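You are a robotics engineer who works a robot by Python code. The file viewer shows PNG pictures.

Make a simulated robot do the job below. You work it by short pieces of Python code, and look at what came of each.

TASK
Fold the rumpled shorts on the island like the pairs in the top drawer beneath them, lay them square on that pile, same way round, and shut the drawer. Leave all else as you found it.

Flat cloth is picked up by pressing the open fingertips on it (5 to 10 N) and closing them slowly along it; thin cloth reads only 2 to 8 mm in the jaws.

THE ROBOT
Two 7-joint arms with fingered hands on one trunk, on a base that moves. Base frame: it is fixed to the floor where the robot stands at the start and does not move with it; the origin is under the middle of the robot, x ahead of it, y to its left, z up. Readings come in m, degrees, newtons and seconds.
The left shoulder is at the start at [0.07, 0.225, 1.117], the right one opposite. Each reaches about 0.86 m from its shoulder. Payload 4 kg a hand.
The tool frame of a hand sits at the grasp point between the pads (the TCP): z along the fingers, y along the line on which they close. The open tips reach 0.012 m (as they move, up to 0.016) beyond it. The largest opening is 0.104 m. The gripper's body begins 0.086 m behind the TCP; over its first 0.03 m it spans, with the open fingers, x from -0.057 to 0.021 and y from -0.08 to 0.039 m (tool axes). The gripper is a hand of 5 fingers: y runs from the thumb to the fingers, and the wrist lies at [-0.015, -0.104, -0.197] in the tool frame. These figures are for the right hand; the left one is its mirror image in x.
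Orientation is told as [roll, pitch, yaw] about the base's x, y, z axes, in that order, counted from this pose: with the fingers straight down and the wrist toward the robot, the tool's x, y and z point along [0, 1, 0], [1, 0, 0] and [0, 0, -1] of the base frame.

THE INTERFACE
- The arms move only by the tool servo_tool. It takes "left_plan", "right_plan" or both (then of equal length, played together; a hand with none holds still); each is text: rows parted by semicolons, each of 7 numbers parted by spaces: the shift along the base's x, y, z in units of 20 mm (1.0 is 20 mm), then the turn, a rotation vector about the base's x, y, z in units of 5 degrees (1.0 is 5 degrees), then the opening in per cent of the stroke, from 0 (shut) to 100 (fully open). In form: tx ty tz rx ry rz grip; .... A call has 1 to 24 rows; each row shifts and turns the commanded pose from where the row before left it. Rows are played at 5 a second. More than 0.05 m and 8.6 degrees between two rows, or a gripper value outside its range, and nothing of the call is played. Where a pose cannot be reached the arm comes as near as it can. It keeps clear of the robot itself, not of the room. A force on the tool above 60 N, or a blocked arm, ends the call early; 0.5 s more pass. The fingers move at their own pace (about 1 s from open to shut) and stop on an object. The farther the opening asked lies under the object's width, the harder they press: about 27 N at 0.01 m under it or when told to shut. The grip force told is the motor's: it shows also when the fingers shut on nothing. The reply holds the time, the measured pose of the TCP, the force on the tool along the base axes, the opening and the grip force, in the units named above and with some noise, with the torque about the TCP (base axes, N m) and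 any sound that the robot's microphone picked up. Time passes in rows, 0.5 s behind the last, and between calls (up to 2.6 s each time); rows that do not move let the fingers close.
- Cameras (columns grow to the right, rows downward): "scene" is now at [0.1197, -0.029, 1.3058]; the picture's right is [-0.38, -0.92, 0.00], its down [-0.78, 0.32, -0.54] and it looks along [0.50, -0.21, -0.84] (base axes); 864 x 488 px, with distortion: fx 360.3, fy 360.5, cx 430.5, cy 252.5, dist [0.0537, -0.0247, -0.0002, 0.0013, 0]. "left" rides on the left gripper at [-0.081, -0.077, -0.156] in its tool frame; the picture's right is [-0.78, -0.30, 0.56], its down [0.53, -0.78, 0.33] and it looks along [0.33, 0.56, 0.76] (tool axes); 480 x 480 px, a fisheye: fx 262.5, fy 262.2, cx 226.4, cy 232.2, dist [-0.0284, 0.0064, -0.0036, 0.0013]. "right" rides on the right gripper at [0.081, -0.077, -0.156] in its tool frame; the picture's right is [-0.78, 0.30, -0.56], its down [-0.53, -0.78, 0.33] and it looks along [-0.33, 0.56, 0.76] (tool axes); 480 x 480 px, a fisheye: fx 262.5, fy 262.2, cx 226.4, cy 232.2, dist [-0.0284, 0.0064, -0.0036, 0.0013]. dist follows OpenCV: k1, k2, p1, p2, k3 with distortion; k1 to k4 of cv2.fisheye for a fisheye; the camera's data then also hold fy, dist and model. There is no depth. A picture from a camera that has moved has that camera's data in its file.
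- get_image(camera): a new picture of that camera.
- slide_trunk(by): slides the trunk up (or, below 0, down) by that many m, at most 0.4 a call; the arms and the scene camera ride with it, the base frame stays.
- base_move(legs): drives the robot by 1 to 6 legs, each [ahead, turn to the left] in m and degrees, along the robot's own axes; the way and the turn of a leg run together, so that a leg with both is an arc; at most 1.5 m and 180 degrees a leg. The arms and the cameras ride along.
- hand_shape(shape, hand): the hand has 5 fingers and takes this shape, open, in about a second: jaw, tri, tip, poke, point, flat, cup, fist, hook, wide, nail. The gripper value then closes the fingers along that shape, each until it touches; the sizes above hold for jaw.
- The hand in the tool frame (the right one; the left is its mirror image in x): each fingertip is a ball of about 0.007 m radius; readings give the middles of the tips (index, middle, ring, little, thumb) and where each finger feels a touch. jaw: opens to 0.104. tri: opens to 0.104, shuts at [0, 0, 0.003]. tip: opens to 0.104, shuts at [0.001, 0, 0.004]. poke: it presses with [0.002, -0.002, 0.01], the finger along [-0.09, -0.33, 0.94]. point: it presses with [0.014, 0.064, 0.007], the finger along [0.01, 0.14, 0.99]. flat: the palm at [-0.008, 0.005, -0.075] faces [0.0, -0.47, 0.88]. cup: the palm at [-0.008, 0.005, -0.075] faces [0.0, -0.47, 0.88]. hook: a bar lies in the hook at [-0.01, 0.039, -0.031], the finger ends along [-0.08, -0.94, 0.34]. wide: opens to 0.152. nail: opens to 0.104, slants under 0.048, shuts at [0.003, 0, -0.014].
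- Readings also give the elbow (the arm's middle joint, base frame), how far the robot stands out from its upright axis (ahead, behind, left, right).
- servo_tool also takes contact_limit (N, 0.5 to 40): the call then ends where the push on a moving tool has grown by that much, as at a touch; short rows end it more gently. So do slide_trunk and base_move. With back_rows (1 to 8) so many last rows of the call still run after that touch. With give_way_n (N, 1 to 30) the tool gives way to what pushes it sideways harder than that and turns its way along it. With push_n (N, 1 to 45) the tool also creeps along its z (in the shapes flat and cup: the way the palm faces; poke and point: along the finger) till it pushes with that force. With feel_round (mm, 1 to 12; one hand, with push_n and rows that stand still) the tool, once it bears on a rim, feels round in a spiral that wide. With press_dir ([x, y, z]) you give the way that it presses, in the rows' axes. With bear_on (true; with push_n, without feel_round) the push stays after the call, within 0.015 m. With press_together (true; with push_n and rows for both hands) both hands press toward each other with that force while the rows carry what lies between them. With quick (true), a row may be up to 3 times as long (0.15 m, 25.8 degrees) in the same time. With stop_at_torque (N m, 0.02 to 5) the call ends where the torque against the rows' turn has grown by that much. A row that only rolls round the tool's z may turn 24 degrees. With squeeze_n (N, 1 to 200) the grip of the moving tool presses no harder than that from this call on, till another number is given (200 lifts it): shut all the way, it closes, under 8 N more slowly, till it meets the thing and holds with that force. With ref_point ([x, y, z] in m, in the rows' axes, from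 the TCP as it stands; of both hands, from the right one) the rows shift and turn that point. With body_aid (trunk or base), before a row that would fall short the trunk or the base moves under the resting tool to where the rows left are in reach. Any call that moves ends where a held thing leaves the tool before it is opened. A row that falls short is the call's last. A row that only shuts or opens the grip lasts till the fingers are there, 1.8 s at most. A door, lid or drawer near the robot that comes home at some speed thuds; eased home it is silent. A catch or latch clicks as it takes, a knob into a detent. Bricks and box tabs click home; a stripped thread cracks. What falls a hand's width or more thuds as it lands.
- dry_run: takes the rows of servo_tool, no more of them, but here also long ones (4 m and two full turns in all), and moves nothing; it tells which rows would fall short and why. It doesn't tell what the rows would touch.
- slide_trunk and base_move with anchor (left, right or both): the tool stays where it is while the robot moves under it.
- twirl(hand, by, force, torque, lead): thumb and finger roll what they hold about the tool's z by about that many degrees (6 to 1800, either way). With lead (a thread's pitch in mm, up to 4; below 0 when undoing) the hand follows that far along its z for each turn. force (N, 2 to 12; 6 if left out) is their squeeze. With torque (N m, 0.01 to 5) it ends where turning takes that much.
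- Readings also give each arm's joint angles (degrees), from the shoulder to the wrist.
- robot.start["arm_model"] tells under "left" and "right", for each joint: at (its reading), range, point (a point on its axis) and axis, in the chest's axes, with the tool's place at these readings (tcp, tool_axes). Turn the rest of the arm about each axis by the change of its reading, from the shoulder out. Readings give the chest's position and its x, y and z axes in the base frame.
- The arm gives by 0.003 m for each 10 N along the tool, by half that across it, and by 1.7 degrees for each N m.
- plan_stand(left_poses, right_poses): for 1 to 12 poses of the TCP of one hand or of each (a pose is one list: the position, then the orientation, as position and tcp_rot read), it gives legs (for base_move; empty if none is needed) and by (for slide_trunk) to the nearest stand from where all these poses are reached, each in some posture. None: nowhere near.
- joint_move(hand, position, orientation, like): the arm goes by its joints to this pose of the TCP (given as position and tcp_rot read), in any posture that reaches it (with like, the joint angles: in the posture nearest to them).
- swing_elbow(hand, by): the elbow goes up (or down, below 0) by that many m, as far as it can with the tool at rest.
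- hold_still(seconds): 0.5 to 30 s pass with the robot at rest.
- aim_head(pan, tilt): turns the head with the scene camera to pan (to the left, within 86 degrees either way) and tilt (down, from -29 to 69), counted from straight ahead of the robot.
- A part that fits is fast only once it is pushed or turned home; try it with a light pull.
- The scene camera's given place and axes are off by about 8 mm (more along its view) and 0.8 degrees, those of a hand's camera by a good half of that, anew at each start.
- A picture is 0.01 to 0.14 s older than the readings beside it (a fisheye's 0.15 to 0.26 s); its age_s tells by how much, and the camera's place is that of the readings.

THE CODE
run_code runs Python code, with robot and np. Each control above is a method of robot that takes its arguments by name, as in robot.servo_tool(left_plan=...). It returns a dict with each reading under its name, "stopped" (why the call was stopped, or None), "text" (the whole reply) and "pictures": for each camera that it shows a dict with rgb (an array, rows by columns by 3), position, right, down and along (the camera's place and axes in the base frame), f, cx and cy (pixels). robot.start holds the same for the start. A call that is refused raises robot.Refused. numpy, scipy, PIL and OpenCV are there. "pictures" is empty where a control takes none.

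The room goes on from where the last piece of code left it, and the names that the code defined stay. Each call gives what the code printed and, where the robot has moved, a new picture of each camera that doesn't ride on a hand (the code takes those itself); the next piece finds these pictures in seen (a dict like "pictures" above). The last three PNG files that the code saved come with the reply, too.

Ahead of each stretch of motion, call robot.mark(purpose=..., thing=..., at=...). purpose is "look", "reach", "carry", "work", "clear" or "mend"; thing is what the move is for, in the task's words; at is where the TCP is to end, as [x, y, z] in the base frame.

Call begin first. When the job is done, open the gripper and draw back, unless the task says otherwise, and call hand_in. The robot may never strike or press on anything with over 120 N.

Request:
begin()

```text
The code runs in /workdir/runs/start0.
clock: 0.0
left_position: [0.5833, 0.0805, 1.0136]
left_tcp_rot: [0.1, 0.0, 0.0]
left_force: [0.7, -0.3, -1.0]
left_ft_torque: [0.0, 0.04, -0.01]
left_finger_gap: 0.1035
left_grasp_force: 0.0
left_shape: jaw
left_fingertips: [[-0.0061, 0.0574, 0.0027], [0.0106, 0.0593, 0.0037], [0.0277, 0.0594, 0.0001], [0.0425, 0.0566, -0.0195], [-0.0003, -0.0585, 0.0017]]
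left_joint angles: [63.1, 11.1, -35.1, 101.0, 25.8, -115.1, 40.7]
left_elbow: [0.3674, 0.2782, 0.9859]
right_position: [0.3951, -0.3913, 0.9527]
right_tcp_rot: [0.1, 0.0, 0.0]
right_force: [0.1, 0.2, 0.0]
right_ft_torque: [0.01, 0.04, -0.02]
right_finger_gap: 0.1037
right_grasp_force: 0.1
right_shape: jaw
right_fingertips: [[0.006, 0.0579, 0.0028], [-0.0112, 0.0596, 0.0044], [-0.0277, 0.0594, 0.0002], [-0.043, 0.0563, -0.0185], [-0.0002, -0.0587, 0.0021]]
right_joint angles: [1.1, 144.5, -30.7, 134.2, 65.9, -6.5, 69.0]
right_elbow: [0.0826, -0.4251, 1.381]
trunk travel left (down, up): [-0.612, 0.328]
robot x, y, heading: [-0.0014, 0.0065, -0.0]
stands out: [0.659, 0.27, 0.346, 0.501]
chest position: [-0.0001, -0.0002, 1.1175]
chest axes: [[1.0, 0.0, -0.0002], [0.0, 1.0, 0.0001], [0.0002, -0.0001, 1.0]]
head pan, tilt: [-22.4, 57.4]
at 0 s; pictures: scene
```

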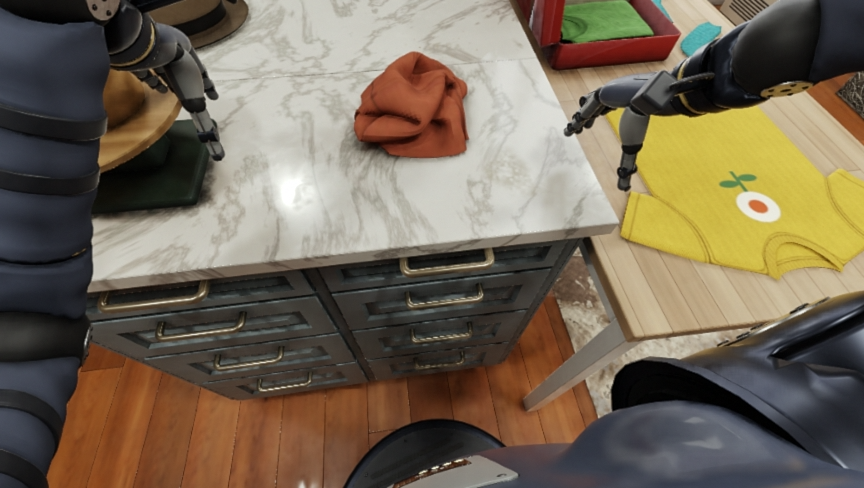

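```python
import numpy as np, cv2, json
from PIL import Image
print(robot.start.keys())
for k,v in robot.start.items():
    if k not in('pictures','text'): print(k, v)
for c in ['scene','left','right']:
    r=robot.get_image(camera=c)
    p=r['pictures'][c]
    print(c,{k:v for k,v in p.items() if k!='rgb'})
    im=Image.fromarray(p['rgb'])
    im=im.resize((im.width*2,im.height*2),Image.LANCZOS)
    im.save(f'{c}0.png')
```

```text
dict_keys(['stopped', 'text', 'clock', 'left_position', 'left_tcp_rot', 'left_force', 'left_ft_torque', 'left_finger_gap', 'left_grasp_force', 'left_shape', 'left_fingertips', 'left_joint angles', 'left_elbow', 'right_position', 'right_tcp_rot', 'right_force', 'right_ft_torque', 'right_finger_gap', 'right_grasp_force', 'right_shape', 'right_fingertips', 'right_joint angles', 'right_elbow', 'trunk travel left (down, up)', 'robot x, y, heading', 'stands out', 'chest position', 'chest axes', 'head pan, tilt', 'pictures', 'arm_model'])
stopped None
clock 0.0
left_position [0.5833, 0.0805, 1.0136]
left_tcp_rot [0.1, 0.0, 0.0]
left_force [0.7, -0.3, -1.0]
left_ft_torque [0.0, 0.04, -0.01]
left_finger_gap 0.1035
left_grasp_force 0.0
left_shape jaw
left_fingertips [[-0.0061, 0.0574, 0.0027], [0.0106, 0.0593, 0.0037], [0.0277, 0.0594, 0.0001], [0.0425, 0.0566, -0.0195], [-0.0003, -0.0585, 0.0017]]
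left_joint angles [63.1, 11.1, -35.1, 101.0, 25.8, -115.1, 40.7]
left_elbow [0.3674, 0.2782, 0.9859]
right_position [0.3951, -0.3913, 0.9527]
right_tcp_rot [0.1, 0.0, 0.0]
right_force [0.1, 0.2, 0.0]
right_ft_torque [0.01, 0.04, -0.02]
right_finger_gap 0.1037
right_grasp_force 0.1
right_shape jaw
right_fingertips [[0.006, 0.0579, 0.0028], [-0.0112, 0.0596, 0.0044], [-0.0277, 0.0594, 0.0002], [-0.043, 0.0563, -0.0185], [-0.0002, -0.0587, 0.0021]]
right_joint angles [1.1, 144.5, -30.7, 134.2, 65.9, -6.5, 69.0]
right_elbow [0.0826, -0.4251, 1.381]
trunk travel left (down, up) [-0.612, 0.328]
robot x, y, heading [-0.0014, 0.0065, -0.0]
stands out [0.659, 0.27, 0.346, 0.501]
chest position [-0.0001, -0.0002, 1.1175]
chest axes [[1.0, 0.0, -0.0002], [0.0, 1.0, 0.0001], [0.0002, -0.0001, 1.0]]
head pan, tilt [-22.4, 57.4]
arm_model {'left': {'at': [63.12, 11.11, -35.11, 100.98, 25.83, -115.09, 40.72], 'range': [[-66.0, 170.0], [-23.0, 147.0], [-147.0, 147.0], [2.0, 144.0], [-164.0, 164.0], [-115.0, 115.0], [-172.0, 172.0]], 'point': [[0.0698, 0.1551, 0.0001], [0.0698, 0.2251, 0.0001], [0.1565, 0.2442, -0.0439], [0.3681, 0.2774, -0.1327], [0.4161, 0.2205, -0.0642], [0.478, 0.096, 0.0942], [0.5111, 0.096, 0.0503]], 'axis': [[0.0, -1.0, 0.0001], [0.4519, 0.0001, 0.8921], [-0.8753, -0.1927, 0.4435], [-0.1192, -0.8028, -0.5842], [-0.2934, 0.5906, -0.7518], [-0.5205, -0.7582, -0.3926], [-0.6018, -0.0003, 0.7986]], 'slides': [False, False, False, False, False, False, False], 'tcp': [0.5824, 0.081, -0.103], 'tool_axes': [[-0.0006, 1.0, -0.0001], [1.0, 0.0006, 0.0], [0.0, -0.0001, -1.0]]}, 'right': {'at': [1.09, 144.52, -30.73, 134.24, 65.91, -6.54, 68.99], 'range': [[-66.0, 170.0], [-23.0, 147.0], [-147.0, 147.0], [2.0, 144.0], [-164.0, 164.0], [-115.0, 115.0], [-172.0, 172.0]], 'point':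 [[0.0698, -0.1549, 0.0001], [0.0698, -0.2249, 0.0001], [0.0683, -0.2823, 0.0807], [0.0819, -0.4247, 0.2632], [0.1564, -0.4282, 0.1947], [0.2893, -0.4058, 0.0327], [0.3225, -0.4057, -0.0112]], 'axis': [[0.0, -1.0, 0.0001], [-0.9998, 0.0, -0.0193], [-0.0157, -0.5803, 0.8142], [0.5013, 0.7, 0.5086], [0.6308, 0.1067, -0.7686], [0.7453, -0.3589, 0.5619], [0.6021, 0.0003, -0.7984]], 'slides': [False, False, False, False, False, False, False], 'tcp': [0.3938, -0.3907, -0.1645], 'tool_axes': [[0.0001, 1.0, 0.0005], [1.0, -0.0001, 0.0003], [0.0003, 0.0005, -1.0]]}}
scene {'position': array([ 0.1197, -0.029 ,  1.3058]), 'right': array([-0.3814, -0.9244,  0.    ]), 'down': array([-0.7787,  0.3214, -0.5388]), 'along': array([ 0.4981, -0.2055, -0.8424]), 'f': 360.3, 'cx': 430.5, 'cy': 252.5, 'fy': 360.5, 'dist': array([ 0.0537, -0.0247, -0.0002,  0.0013,  0.    ]), 'model': 'radial', 'age_s': 0.032}
left {'position': array([ 5.0410e-01, -4.0000e-04,  1.1692e+00]), 'right': array([-0.2968, -0.7765, -0.5558]), 'down': array([-0.7773,  0.5346, -0.3317]), 'along': array([ 0.5548,  0.3335, -0.7623]), 'f': 262.5, 'cx': 226.4, 'cy': 232.2, 'fy': 262.2, 'dist': array([-0.0284,  0.0064, -0.0036,  0.0013]), 'model': 'fisheye', 'age_s': 0.197}
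right {'position': array([ 0.3156, -0.3116,  1.1079]), 'right': array([ 0.2957, -0.7773,  0.5552]), 'down': array([-0.7777, -0.5334, -0.3327]), 'along': array([ 0.5549, -0.3333, -0.7623]), 'f': 262.5, 'cx': 226.4, 'cy': 232.2, 'fy': 262.2, 'dist': array([-0.0284,  0.0064, -0.0036,  0.0013]), 'model': 'fisheye', 'age_s': 0.176}
at 0 s; pictures: scene0.png, left0.png, right0.png
```

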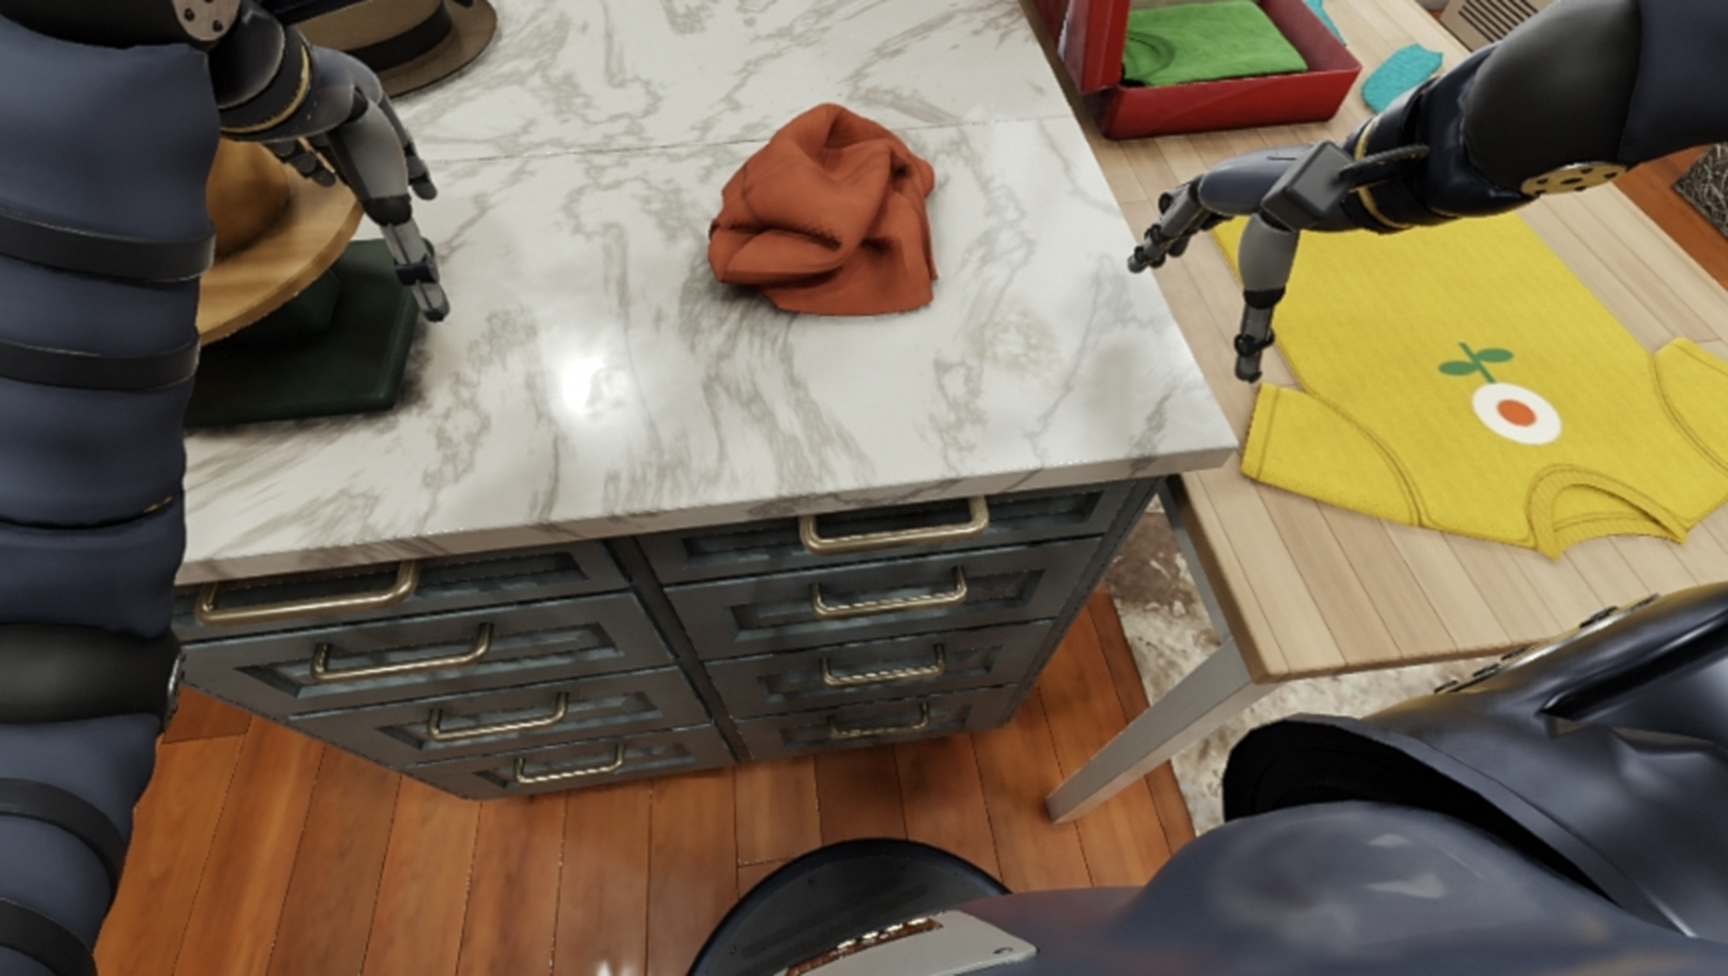

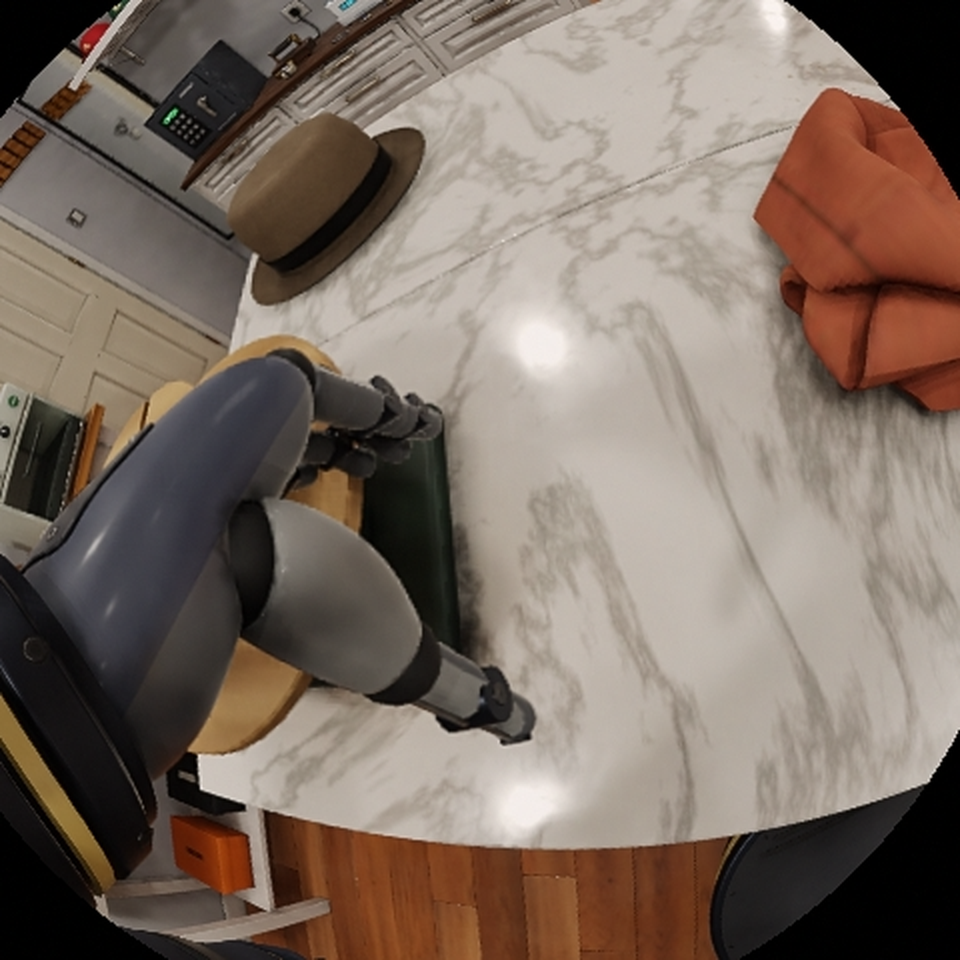

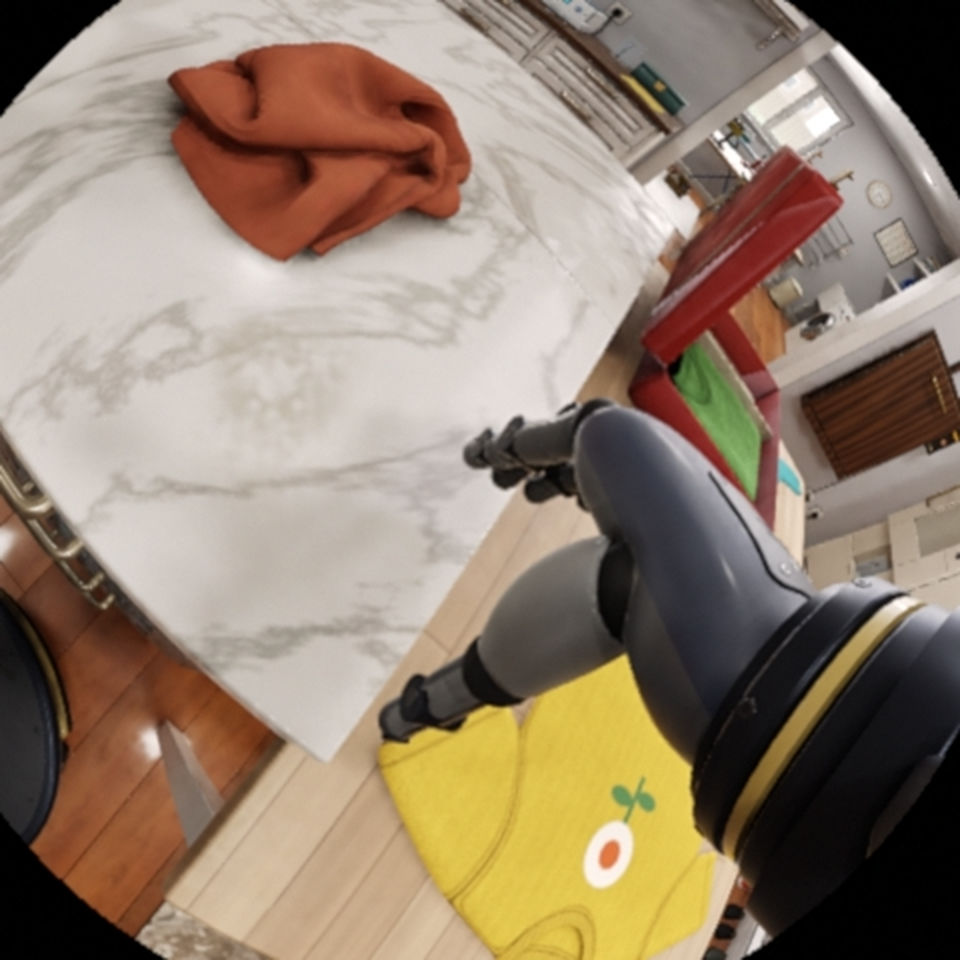

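```python
import numpy as np, cv2
from PIL import Image, ImageDraw
from scipy.spatial.transform import Rotation as Rot
np.set_printoptions(precision=4,suppress=True)
def Km(p): return np.array([[p['f'],0,p['cx']],[0,p.get('fy',p['f']),p['cy']],[0,0,1.]])
def Rm(p): return np.array([p['right'],p['down'],p['along']])
def ray(p,uv):
    uv=np.array(uv,float).reshape(-1,1,2)
    if p['model']=='fisheye':
        x=(uv[:,0,0]-p['cx'])/p['f']; y=(uv[:,0,1]-p['cy'])/p['fy']
        td=np.hypot(x,y); t=td.copy(); k=p['dist']
        for _ in range(20):
            t=td/(1+k[0]*t**2+k[1]*t**4+k[2]*t**6+k[3]*t**8)
        s=np.sin(t)/np.maximum(td,1e-9)
        d=np.c_[x*s,y*s,np.cos(t)]
    else:
        n=cv2.undistortPointsIter(uv,Km(p),np.array(p['dist']),None,None,(3,50,1e-9))[:,0]
        d=np.c_[n,np.ones(len(n))]
    d=d@Rm(p); d/=np.linalg.norm(d,axis=1,keepdims=True)
    return d
def proj(p,X):
    X=np.array(X,float).reshape(-1,3)
    c=(X-p['position'])@Rm(p).T
    if p['model']=='fisheye':
        r=np.hypot(c[:,0],c[:,1]); t=np.arctan2(r,c[:,2]); k=p['dist']
        td=t*(1+k[0]*t**2+k[1]*t**4+k[2]*t**6+k[3]*t**8)
        s=td/np.maximum(r,1e-9)
        return np.c_[p['cx']+p['f']*c[:,0]*s,p['cy']+p['fy']*c[:,1]*s]
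    z=np.maximum(c[:,2],1e-3)
    x=c[:,0]/z;y=c[:,1]/z;k=p['dist'];r2=x*x+y*y
    g=1+k[0]*r2+k[1]*r2**2+k[4]*r2**3
    xd=x*g+2*k[2]*x*y+k[3]*(r2+2*x*x); yd=y*g+k[2]*(r2+2*y*y)+2*k[3]*x*y
    out=np.c_[p['cx']+p['f']*xd,p['cy']+p['fy']*yd]
    out[(r2>3.5)|(c[:,2]<=0)]=-1e4
    return out
def onz(p,uv,z):
    d=ray(p,uv); t=(z-p['position'][2])/d[:,2]
    return p['position']+d*t[:,None]
def tri(obs):
    A=np.zeros((3,3));b=np.zeros(3)
    for p,uv in obs:
        d=ray(p,uv)[0];M=np.eye(3)-np.outer(d,d);A+=M;b+=M@p['position']
    X=np.linalg.solve(A,b)
    return X,[np.round(proj(p,X)[0]-np.array(uv),1) for p,uv in obs]
def pic(c): return robot.get_image(camera=c)['pictures'][c]
def crop(p,box,s,name,grid=20):
    im=Image.fromarray(p['rgb']).crop(box); im=im.resize((im.width*s,im.height*s),Image.BICUBIC)
    d=ImageDraw.Draw(im)
    if grid:
        for u in range((box[0]//grid+1)*grid,box[2],grid):
            x=(u-box[0]+.5)*s; d.line([(x,0),(x,8)],fill=(0,255,255)); d.text((x+2,8),str(u),fill=(0,255,255))
        for v in range((box[1]//grid+1)*grid,box[3],grid):
            y=(v-box[1]+.5)*s; d.line([(0,y),(8,y)],fill=(0,255,255)); d.text((10,y-4),str(v),fill=(0,255,255))
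    im.save(name); return im
S0=pic('scene');L0=pic('left');R0=pic('right')
print('corner',tri([(S0,(618.5,222.5)),(R0,(163.5,380.5))]))
print('shorts corner',tri([(S0,(466,151)),(R0,(141,130))]))
print('shorts corner',tri([(S0,(360,141)),(R0,(84,40)),(L0,(424,195))]))
crop(S0,(280,200,640,420),4,'a.png')
```

```text
corner (array([ 0.3094, -0.3998,  0.8895]), [array([1.7, 0.1]), array([-1.2, -2.1])])
shorts corner (array([ 0.5309, -0.2635,  0.885 ]), [array([0.2, 0.8]), array([ 0.7, -1. ])])
shorts corner (array([ 0.5907, -0.1054,  0.9099]), [array([2.9, 0.9]), array([ 0.2, -1.8]), array([-2.5,  0.8])])
at 0 s; pictures: a.png
```

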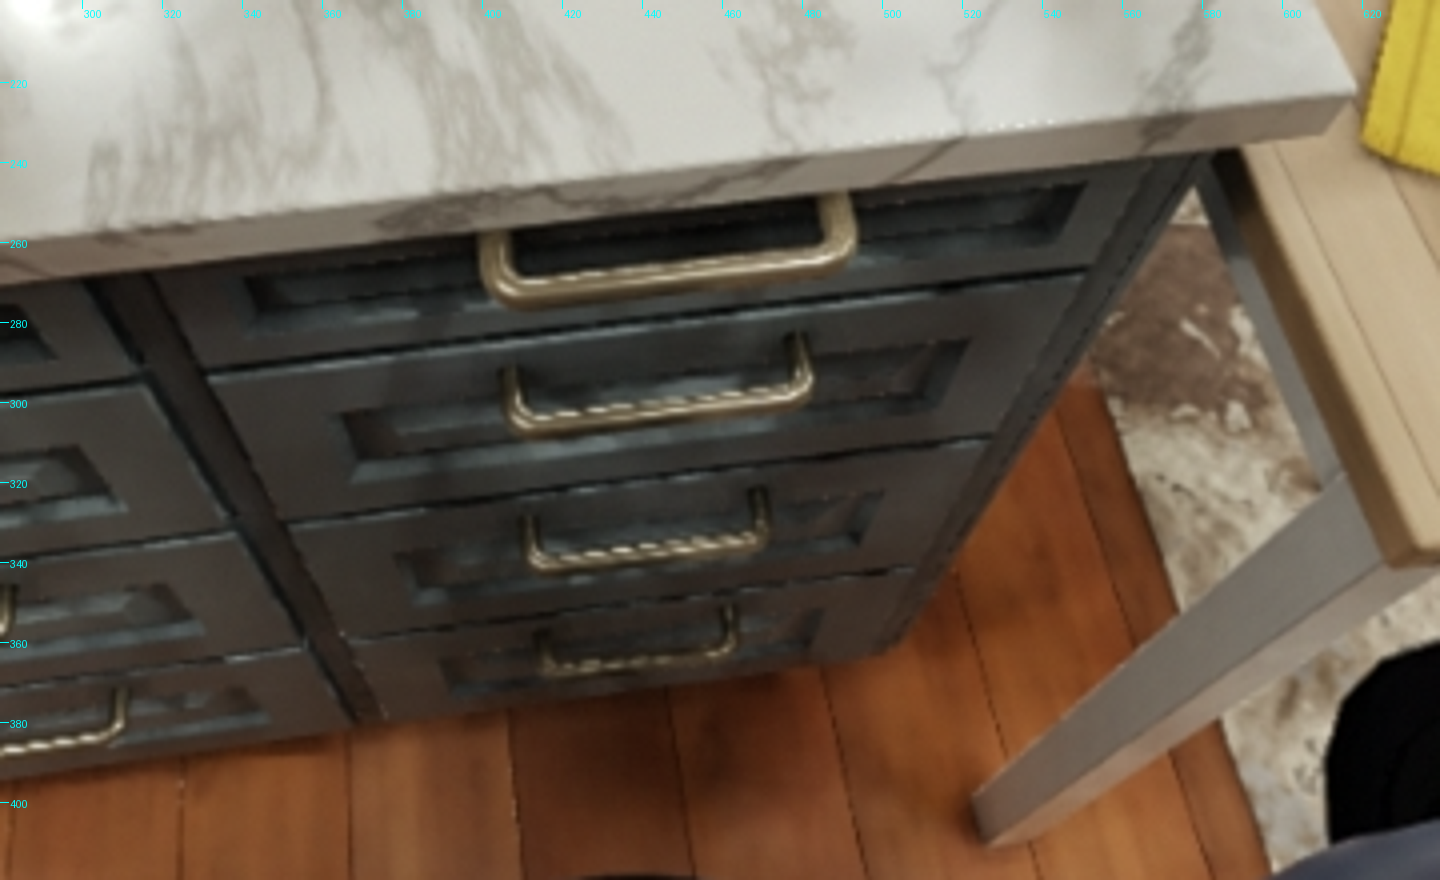

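```python
def ortho(p,z,xr,yr,res=0.001,name=None,grid=0.05,org=np.zeros(2),ang=0.):
    # picture up = +a (ahead), left = +b ; frame (a,b) = rotated by ang about org
    a=np.arange(xr[1],xr[0],-res); b=np.arange(yr[1],yr[0],-res)
    B,A=np.meshgrid(b,a)
    c,s=np.cos(ang),np.sin(ang)
    X=np.stack([org[0]+c*A-s*B,org[1]+s*A+c*B,np.full_like(A,z)],-1).reshape(-1,3)
    uv=proj(p,X).reshape(A.shape+(2,)).astype(np.float32)
    im=Image.fromarray(cv2.remap(p['rgb'],uv[...,0],uv[...,1],cv2.INTER_CUBIC))
    if grid:
        d=ImageDraw.Draw(im,'RGBA')
        for v in np.arange(np.ceil(xr[0]/grid)*grid,xr[1],grid):
            y=(xr[1]-v)/res; d.line([(0,y),(im.width,y)],fill=(0,200,255,70)); d.text((2,y),f'{v:.2f}',fill=(0,80,255))
        for v in np.arange(np.ceil(yr[0]/grid)*grid,yr[1],grid):
            x=(yr[1]-v)/res; d.line([(x,0),(x,im.height)],fill=(0,200,255,70)); d.text((x+2,2),f'{v:.2f}',fill=(0,80,255))
    if name: im.save(name)
    return im
ortho(S0,0.885,(0.1,1.1),(-0.7,0.5),name='a.png')
ortho(L0,0.885,(0.1,1.1),(-0.7,0.5),name='b.png')
ortho(R0,0.885,(0.1,1.1),(-0.7,0.5),name='c.png')
print(onz(S0,[(618,222.5),(280,259),(93,282),(536,57)],0.885))
```

```text
[[ 0.3128 -0.4012  0.885 ]
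 [ 0.4369  0.0617  0.885 ]
 [ 0.4926  0.2874  0.885 ]
 [ 0.7287 -0.5159  0.885 ]]
at 0 s; pictures: a.png, b.png, c.png
```

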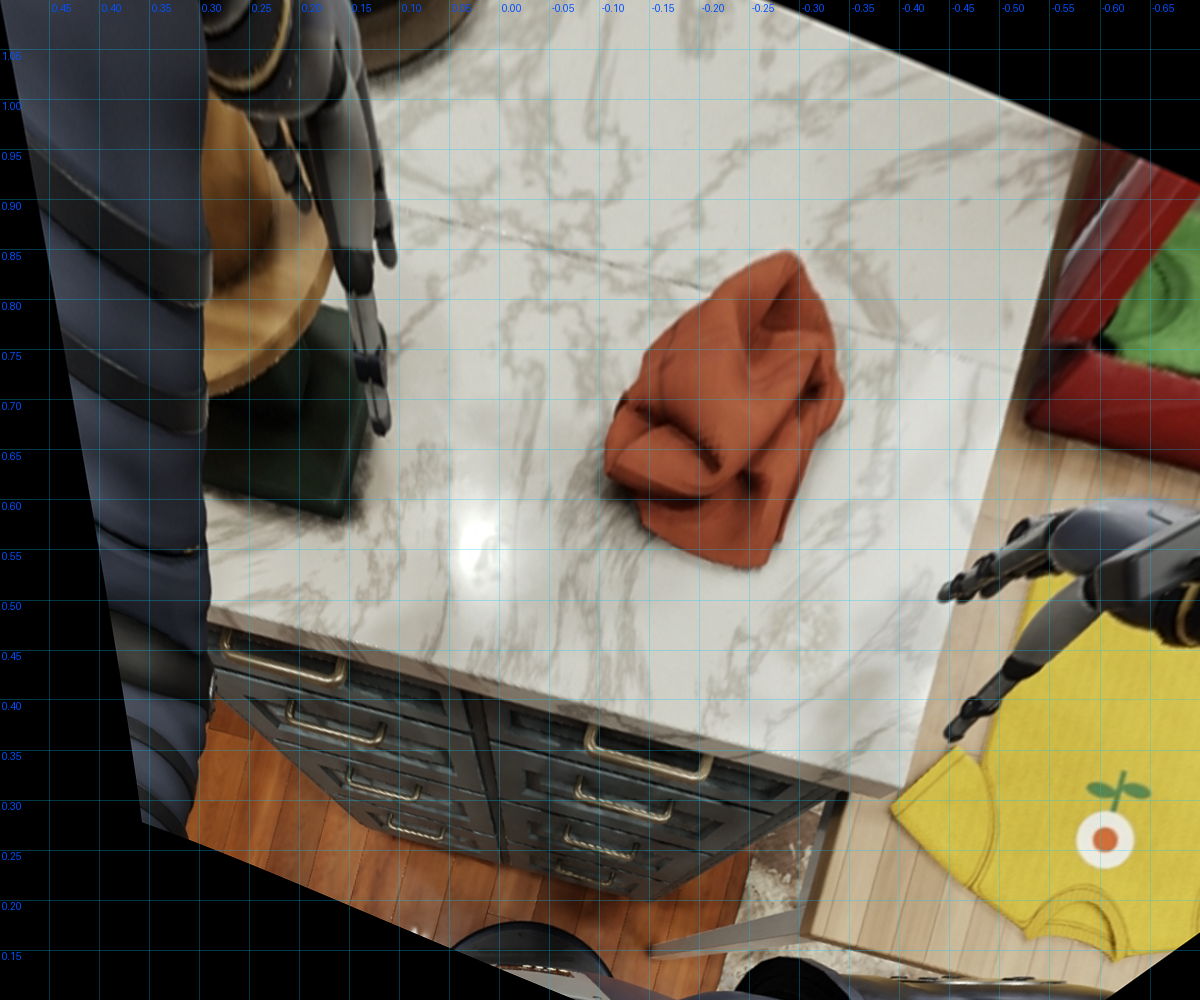

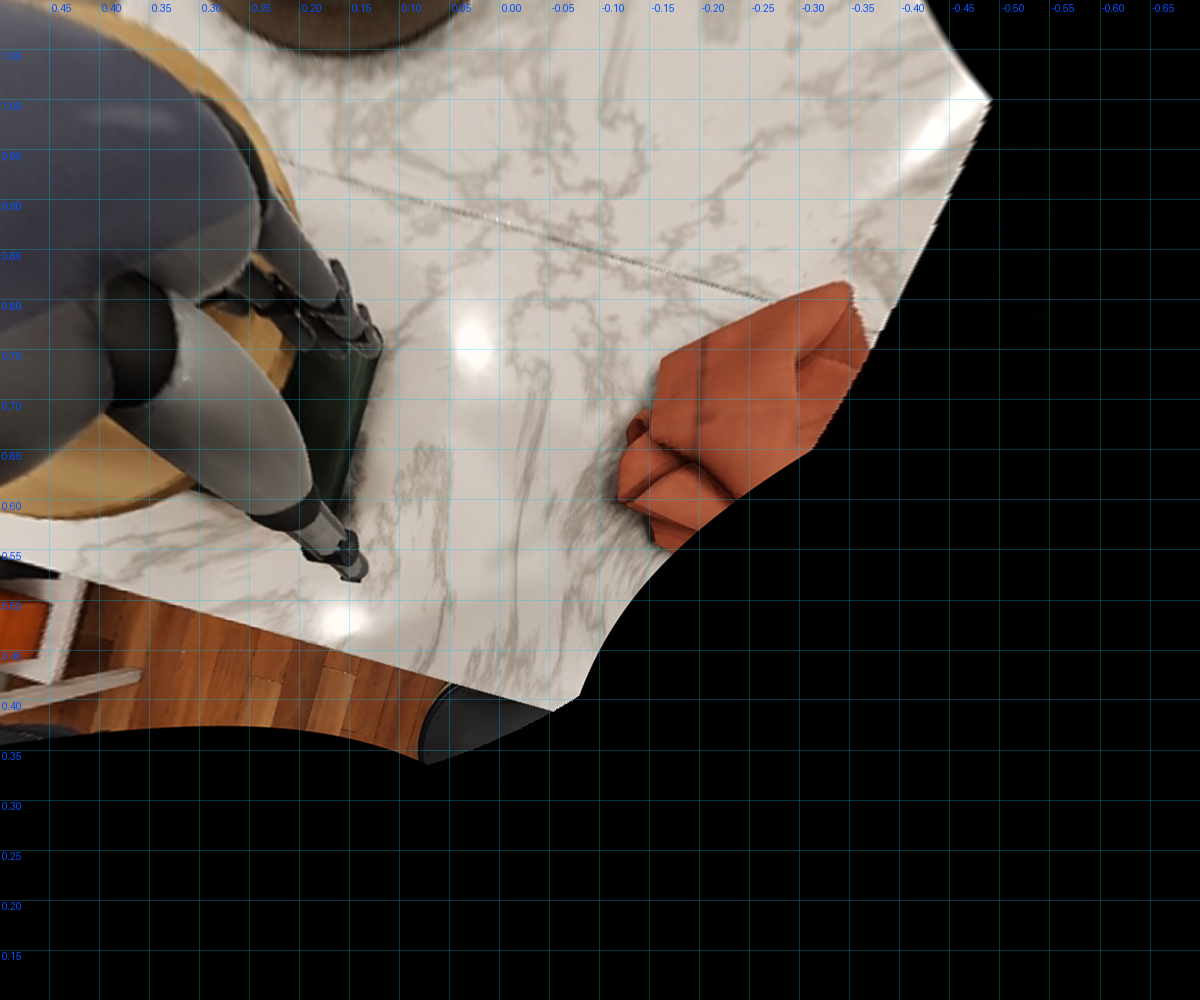

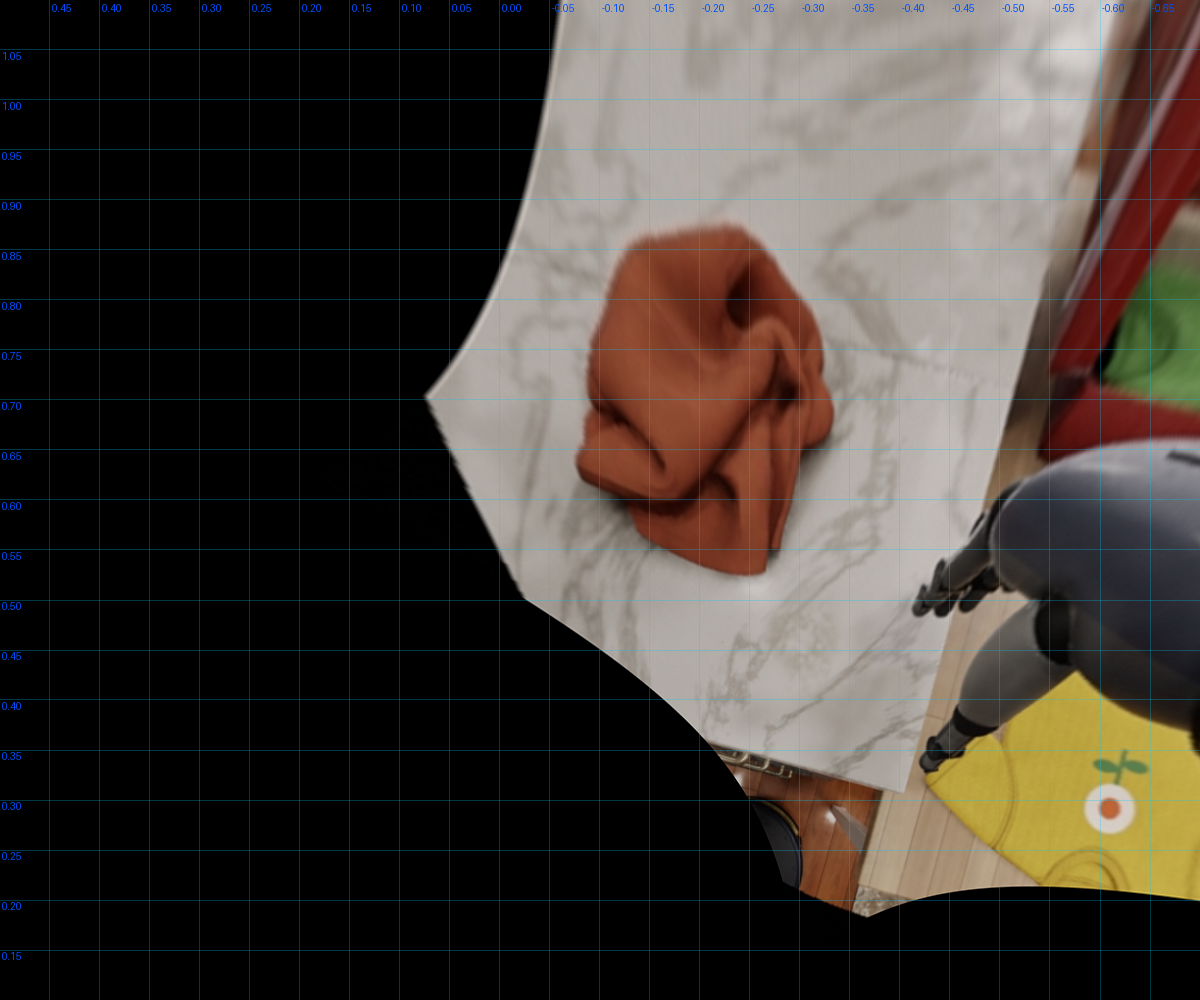

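```python
def avgpic(c,n=4):
    ps=[pic(c) for _ in range(n)]
    p=dict(ps[-1]); p['rgb']=np.mean([q['rgb'].astype(float) for q in ps],0).round().astype(np.uint8); return p
S0=avgpic('scene');L0=avgpic('left');R0=avgpic('right')
crop(S0,(340,40,490,170),8,'a.png',10)
crop(R0,(70,10,250,140),7,'b.png',10)
crop(R0,(0,200,100,330),8,'c.png',10)
```

```text
at 0 s; pictures: a.png, b.png, c.png
```

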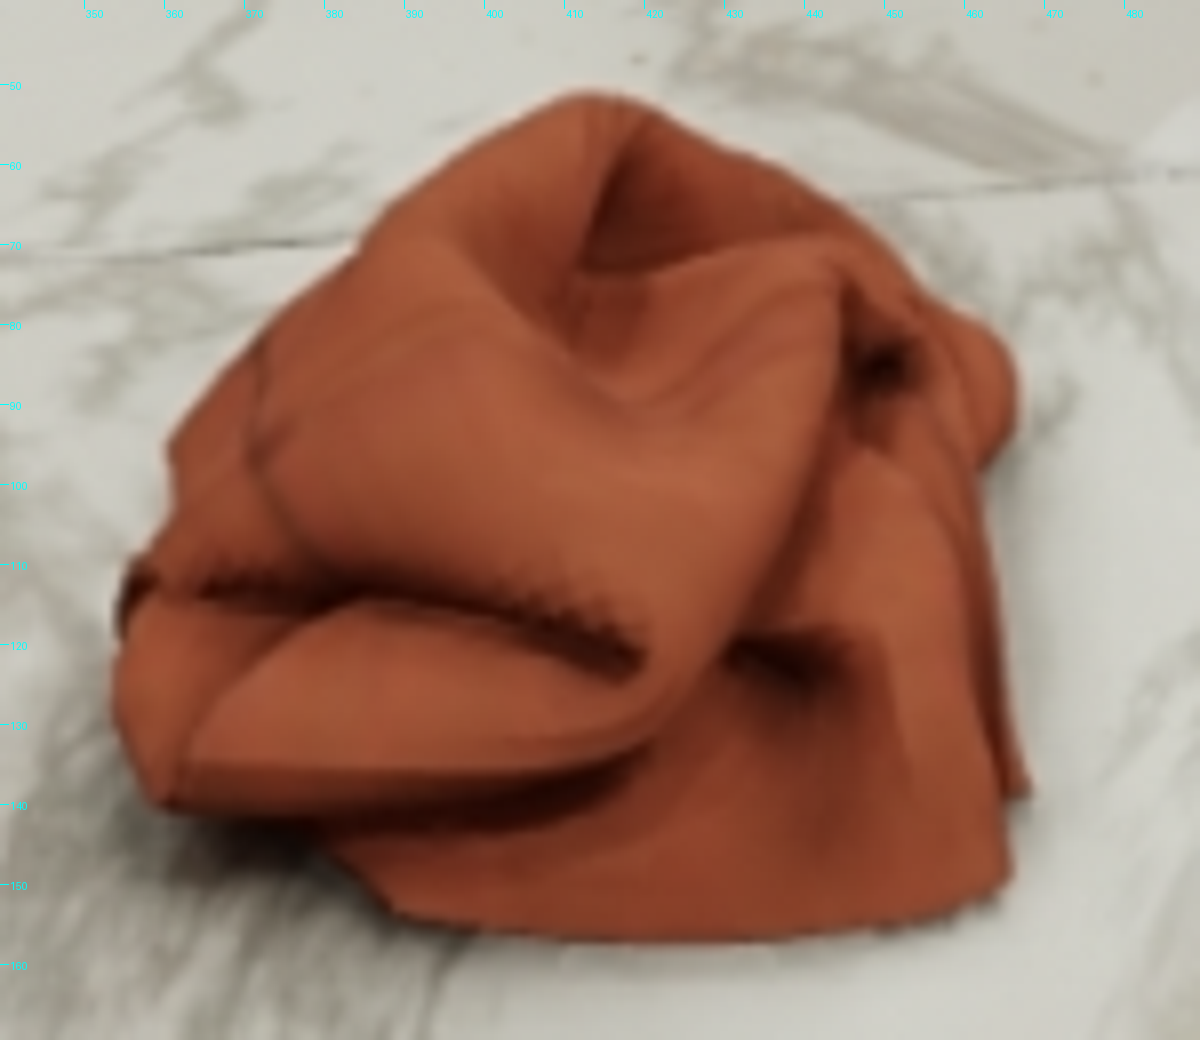

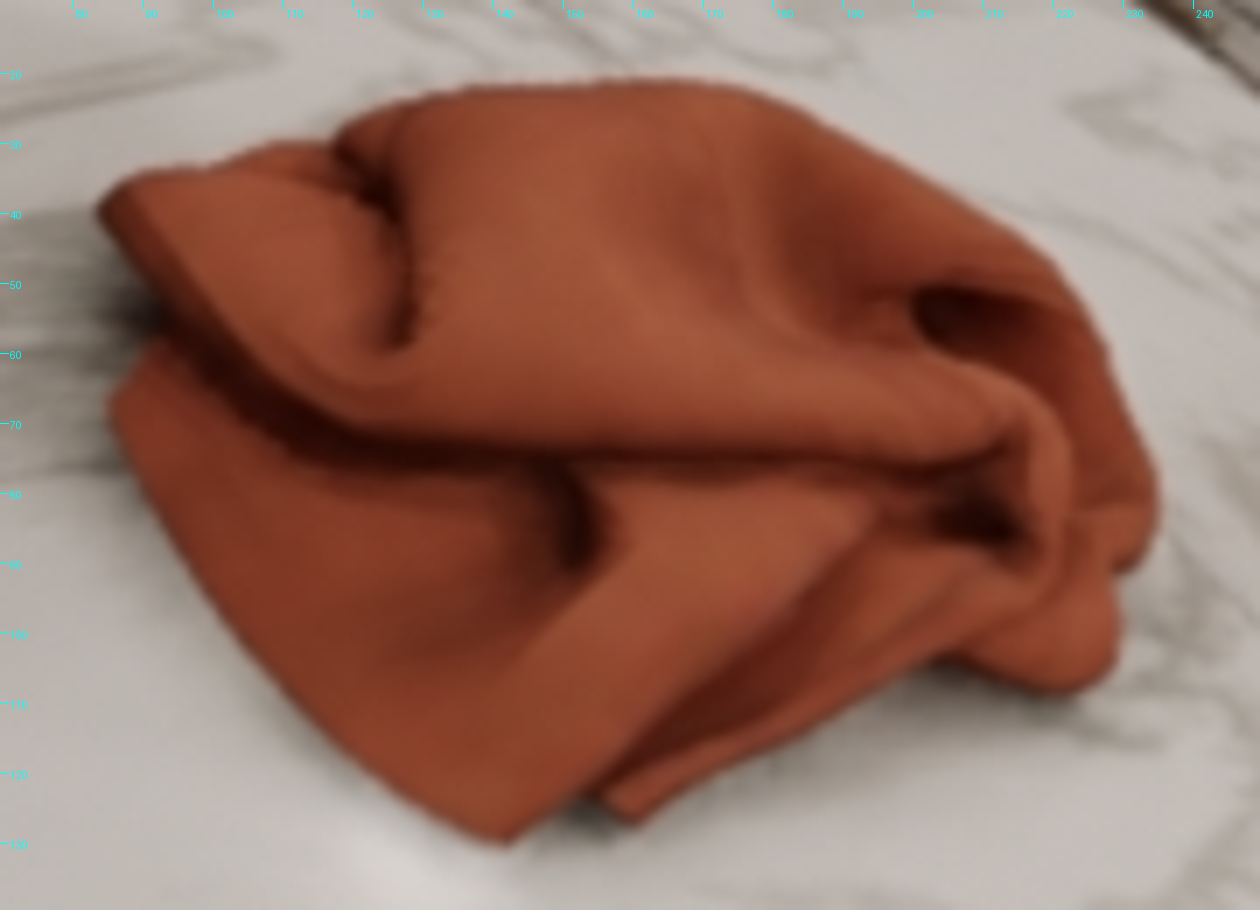

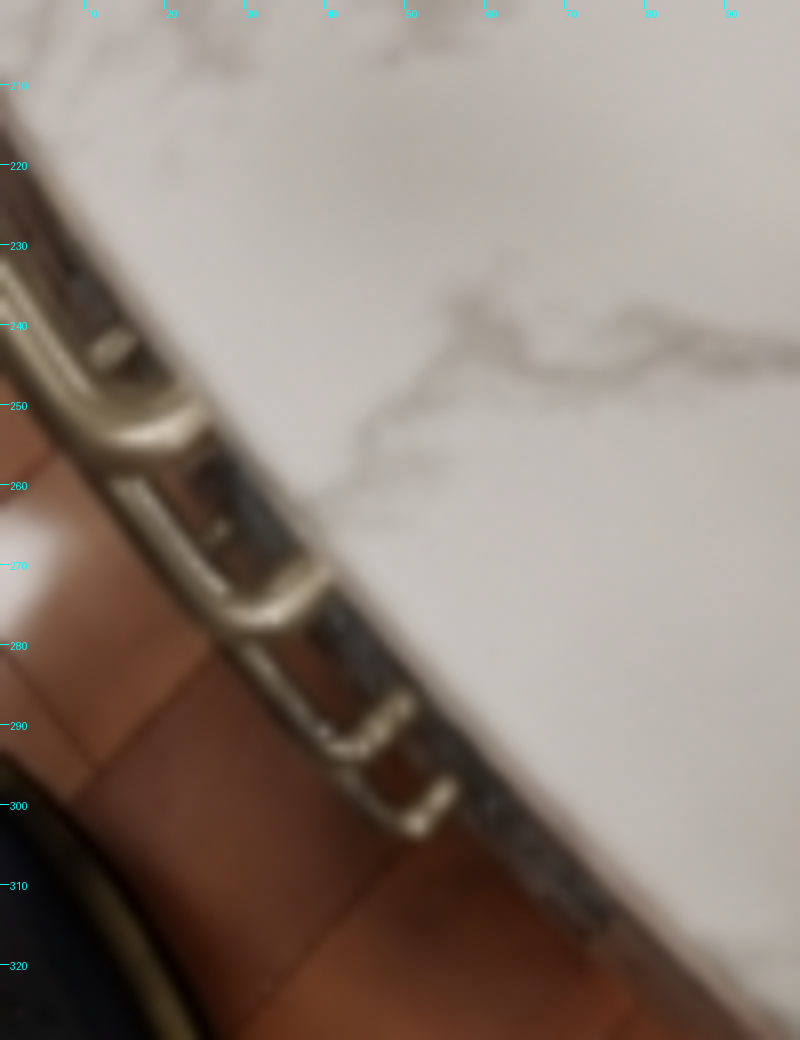

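```python
ANG=np.radians(-15); ORG=np.array([0.311,-0.401]); ZT=0.885
def I2B(a,b,z):
    c,s=np.cos(ANG),np.sin(ANG); return np.array([ORG[0]+c*a-s*b,ORG[1]+s*a+c*b,z])
def B2I(X):
    X=np.array(X,float); c,s=np.cos(ANG),np.sin(ANG); dx=X[...,0]-ORG[0]; dy=X[...,1]-ORG[1]
    return np.stack([c*dx+s*dy,-s*dx+c*dy,X[...,2]],-1)
for s,r in [((488.5,262),(12,253.5)),((480,295.5),(29.5,276.5)),((469.5,335),(42,293)),((461.5,360.5),(51,303))]:
    X,e=tri([(S0,s),(R0,r)]); print(X,B2I(X),e)
def ona(p,uv,a):
    d=ray(p,uv); n=np.array([np.cos(ANG),np.sin(ANG),0]); t=(a-B2I(p['position'])[0])/(d@n)
    return p['position']+d*t[:,None]
for a in (0.0,0.02,0.03):
  print(a,B2I(ona(S0,[(610,232),(332,292),(551,266.5),(351,329.5),(527,308),(365,358),(507,341),(373,379),(319,268),(567,239),(402,257),(488,248)],a)))
crop(L0,(360,30,480,220),6,'a.png',10)
print(B2I(np.array(robot.start['left_position'])),B2I(np.array(robot.start['right_position'])),B2I([0,0,0]))
```

```text
[ 0.3461 -0.2202  0.8344] [-0.0129  0.1838  0.8344] [array([1.4, 1.2]), array([ 0.2, -2.8])]
[ 0.3473 -0.2227  0.7131] [-0.0111  0.1816  0.7131] [array([1.6, 1.2]), array([ 0. , -2.5])]
[ 0.3473 -0.2217  0.5099] [-0.0113  0.1826  0.5099] [array([1.1, 0.8]), array([-0.1, -1.5])]
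[ 0.3512 -0.2251  0.2844] [-0.0067  0.1803  0.2844] [array([2.2, 1.5]), array([-0.2, -2.5])]
0.0 [[-0.      0.0041  0.8649]
 [ 0.      0.4347  0.7762]
 [ 0.      0.0682  0.7774]
 [-0.      0.4351  0.6072]
 [ 0.      0.0704  0.607 ]
 [ 0.      0.4363  0.4128]
 [-0.      0.076   0.4029]
 [ 0.      0.4439  0.2075]
 [-0.      0.4355  0.8539]
 [-0.      0.0672  0.8585]
 [ 0.      0.3152  0.859 ]
 [ 0.      0.1871  0.8577]]
0.02 [[ 0.02   -0.0176  0.8335]
 [ 0.02    0.4436  0.7385]
 [ 0.02    0.051   0.7398]
 [ 0.02    0.444   0.5574]
 [ 0.02    0.0533  0.5573]
 [ 0.02    0.4453  0.3493]
 [ 0.02    0.0594  0.3386]
 [ 0.02    0.4534  0.1294]
 [ 0.02    0.4445  0.8218]
 [ 0.02    0.05    0.8267]
 [ 0.02    0.3156  0.8272]
 [ 0.02    0.1784  0.8258]]
0.03 [[ 0.03   -0.0285  0.8178]
 [ 0.03    0.448   0.7197]
 [ 0.03    0.0424  0.721 ]
 [ 0.03    0.4485  0.5326]
 [ 0.03    0.0448  0.5324]
 [ 0.03    0.4498  0.3175]
 [ 0.03    0.051   0.3065]
 [ 0.03    0.4582  0.0903]
 [ 0.03    0.449   0.8057]
 [ 0.03    0.0413  0.8108]
 [ 0.03    0.3158  0.8113]
 [ 0.03    0.174   0.8099]]
[0.1384 0.5356 1.0136] [0.0787 0.0311 0.9527] [-0.4042  0.3068  0.    ]
at 0 s; pictures: a.png
```

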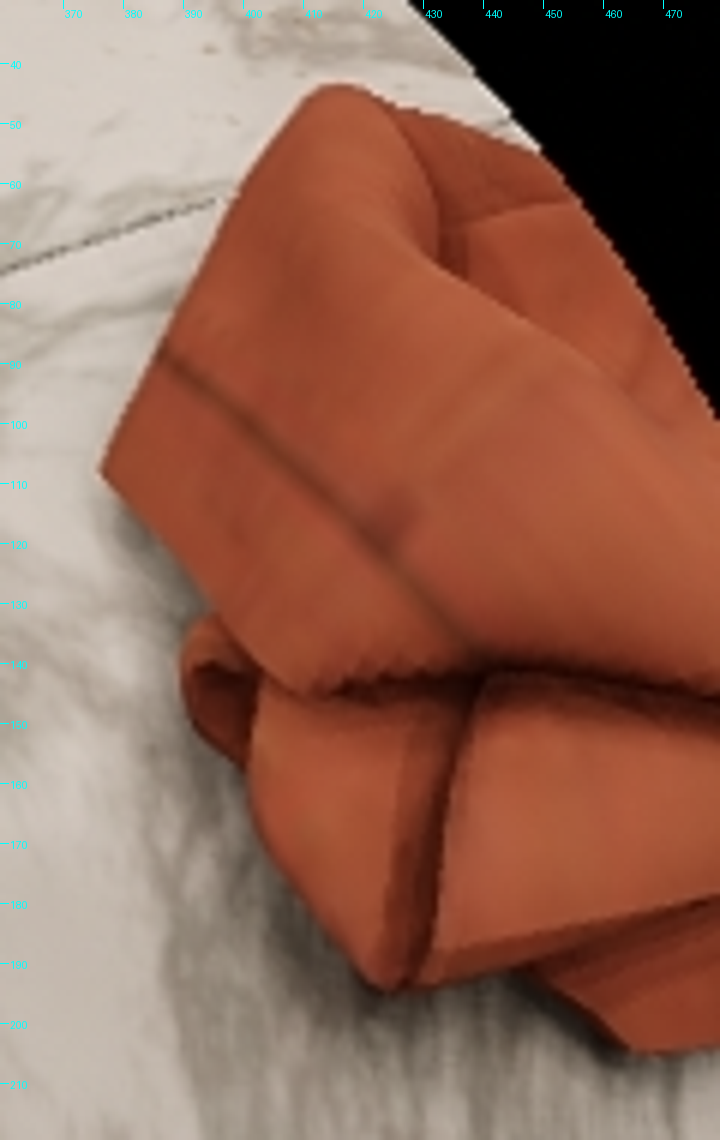

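```python
R00=np.array([[0,1,0],[1,0,0],[0,0,-1.]]).T
def RPY(r,p,y): return Rot.from_euler('xyz',[r,p,y],degrees=True).as_matrix()@R00
def toRPY(R): return Rot.from_matrix(R@R00.T).as_euler('xyz',degrees=True)
def RI(r,p,y): return RPY(r,p,y+np.degrees(ANG))
ST=dict(robot.start); GR={'left':100.,'right':100.}
def upd(r):
    for k,v in r.items():
        if k not in('pictures',): ST[k]=v
    return r
def pose(h): return np.array(ST[h+'_position'],float),RPY(*ST[h+'_tcp_rot'])
def show(r=None,hs=('left','right')):
    if r is not None: print('stopped:',r.get('stopped'))
    for h in hs:
        p,R=pose(h); e=toRPY(R); e[2]-=np.degrees(ANG)
        print(h,'I',B2I(p),'rpyI',e.round(1),'F',ST[h+'_force'],'gap',ST[h+'_finger_gap'],'gf',ST[h+'_grasp_force'],'elbI',B2I(np.array(ST[h+'_elbow'])).round(3),'q',ST[h+'_joint angles'])
    x,y,hd=ST['robot x, y, heading']; print('base I',B2I([x,y,0])[:2],hd,'chest z',ST['chest position'][2],'t',ST['clock'])
from scipy.interpolate import PchipInterpolator
from scipy.spatial.transform import Slerp
def path(h,wps,start=None,g0=None):
    # wps: list of (n_rows,pos,R,grip); smooth through the points
    p0,R0_=start if start is not None else pose(h)
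    T=[0];P=[p0];Rs=[R0_];G=[GR[h] if g0 is None else g0]
    for n,p,R,g in wps:
        T.append(T[-1]+n);P.append(P[-1] if p is None else np.array(p,float));Rs.append(Rs[-1] if R is None else R);G.append(G[-1] if g is None else g)
    t=np.arange(T[-1]+1)
    Pi=PchipInterpolator(T,np.array(P))(t) if len(T)>2 else np.array([np.interp(t,T,c) for c in np.array(P).T]).T
    return Pi,Slerp(T,Rot.from_matrix(np.array(Rs)))(t),np.interp(t,T,G)
def rows(pa):
    P,Rr,G=pa; out=[]
    for i in range(1,len(P)):
        d=(P[i]-P[i-1])/0.02; w=np.degrees((Rr[i]*Rr[i-1].inv()).as_rotvec())/5
        out.append(' '.join(f'{v:.4f}' for v in (*d,*w))+f' {G[i]:.1f}')
    return out
def chk(pa):
    P,Rr,G=pa
    return len(P)-1,np.linalg.norm(np.diff(P,axis=0),axis=1).max().round(4),np.degrees((Rr[1:]*Rr[:-1].inv()).magnitude()).max().round(1)
def go(left=None,right=None,dry=False,**kw):
    pl={};pas={}
    for h,w in(('left',left),('right',right)):
        if w is not None: pas[h]=path(h,w); pl[h+'_plan']='; '.join(rows(pas[h]))
    if dry:
        print({h:chk(p) for h,p in pas.items()}); r=robot.dry_run(**pl); print(r['text']); return r
    r=upd(robot.servo_tool(**pl,**kw))
    for h in pas: GR[h]=float(pas[h][2][-1])
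    show(r); return r
# own kinematics
AM=robot.start['arm_model']
def fk(h,q):
    m=AM[h]; R=np.eye(3); t=np.zeros(3); pts=[]
    for i in range(7):
        ax=np.array(m['axis'][i]); ax/=np.linalg.norm(ax); pt=np.array(m['point'][i])
        pts.append(R@pt+t)
        Ri=Rot.from_rotvec(ax*np.radians(q[i]-m['at'][i])).as_matrix()
        t=t+R@(pt-Ri@pt); R=R@Ri
    return R@np.array(m['tcp'])+t,R@np.array(m['tool_axes']).T,np.array(pts)
print(fk('right',AM['right']['at']))
print(B2I(ona(S0,[(445,267)],-0.012)),B2I(ona(S0,[(445,267)],-0.006)))
r=go(right=[(12,[0.58,-0.06,0.86],RPY(0,-55,0),45),(3,[0.64,-0.045,0.82],None,45),(9,[0.34,-0.045,0.82],None,0)],dry=True)
print(r.keys())
```

```text
(array([ 0.3938, -0.3907, -0.1645]), array([[ 0.0001,  1.    ,  0.0003],
       [ 1.    , -0.0001,  0.0005],
       [ 0.0005,  0.0003, -1.    ]]), array([[ 0.0698, -0.1549,  0.0001],
       [ 0.0698, -0.2249,  0.0001],
       [ 0.0683, -0.2823,  0.0807],
       [ 0.0819, -0.4247,  0.2632],
       [ 0.1564, -0.4282,  0.1947],
       [ 0.2893, -0.4058,  0.0327],
       [ 0.3225, -0.4057, -0.0112]]))
[[-0.012   0.2527  0.8366]] [[-0.006   0.2515  0.8262]]
{'right': (24, np.float64(0.0682), np.float64(4.6))}
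right hand would fall short: row 3, 4, 5, 6, 7, 8, 9, 10, 11, 12, 13, 14, 15, 16, 17, 18, 19, 20, 21, 22, 23, 24 (row 3: joint 4 at its end (1 is at the shoulder); short by 0.042 m and 5.0 degrees; another posture of the arm reaches the last pose; with body_aid the robot looks for a place from which the rows are in reach)
right fingertips at the last pose, as now bent (base frame): [[0.375, -0.039, 0.865], [0.376, -0.056, 0.866], [0.373, -0.073, 0.868], [0.356, -0.088, 0.877], [0.307, -0.045, 0.77]]
dict_keys(['stopped', 'text', 'right hand would fall short', 'right fingertips at the last pose, as now bent (base frame)', 'pictures'])
at 0 s; pictures: scene
```

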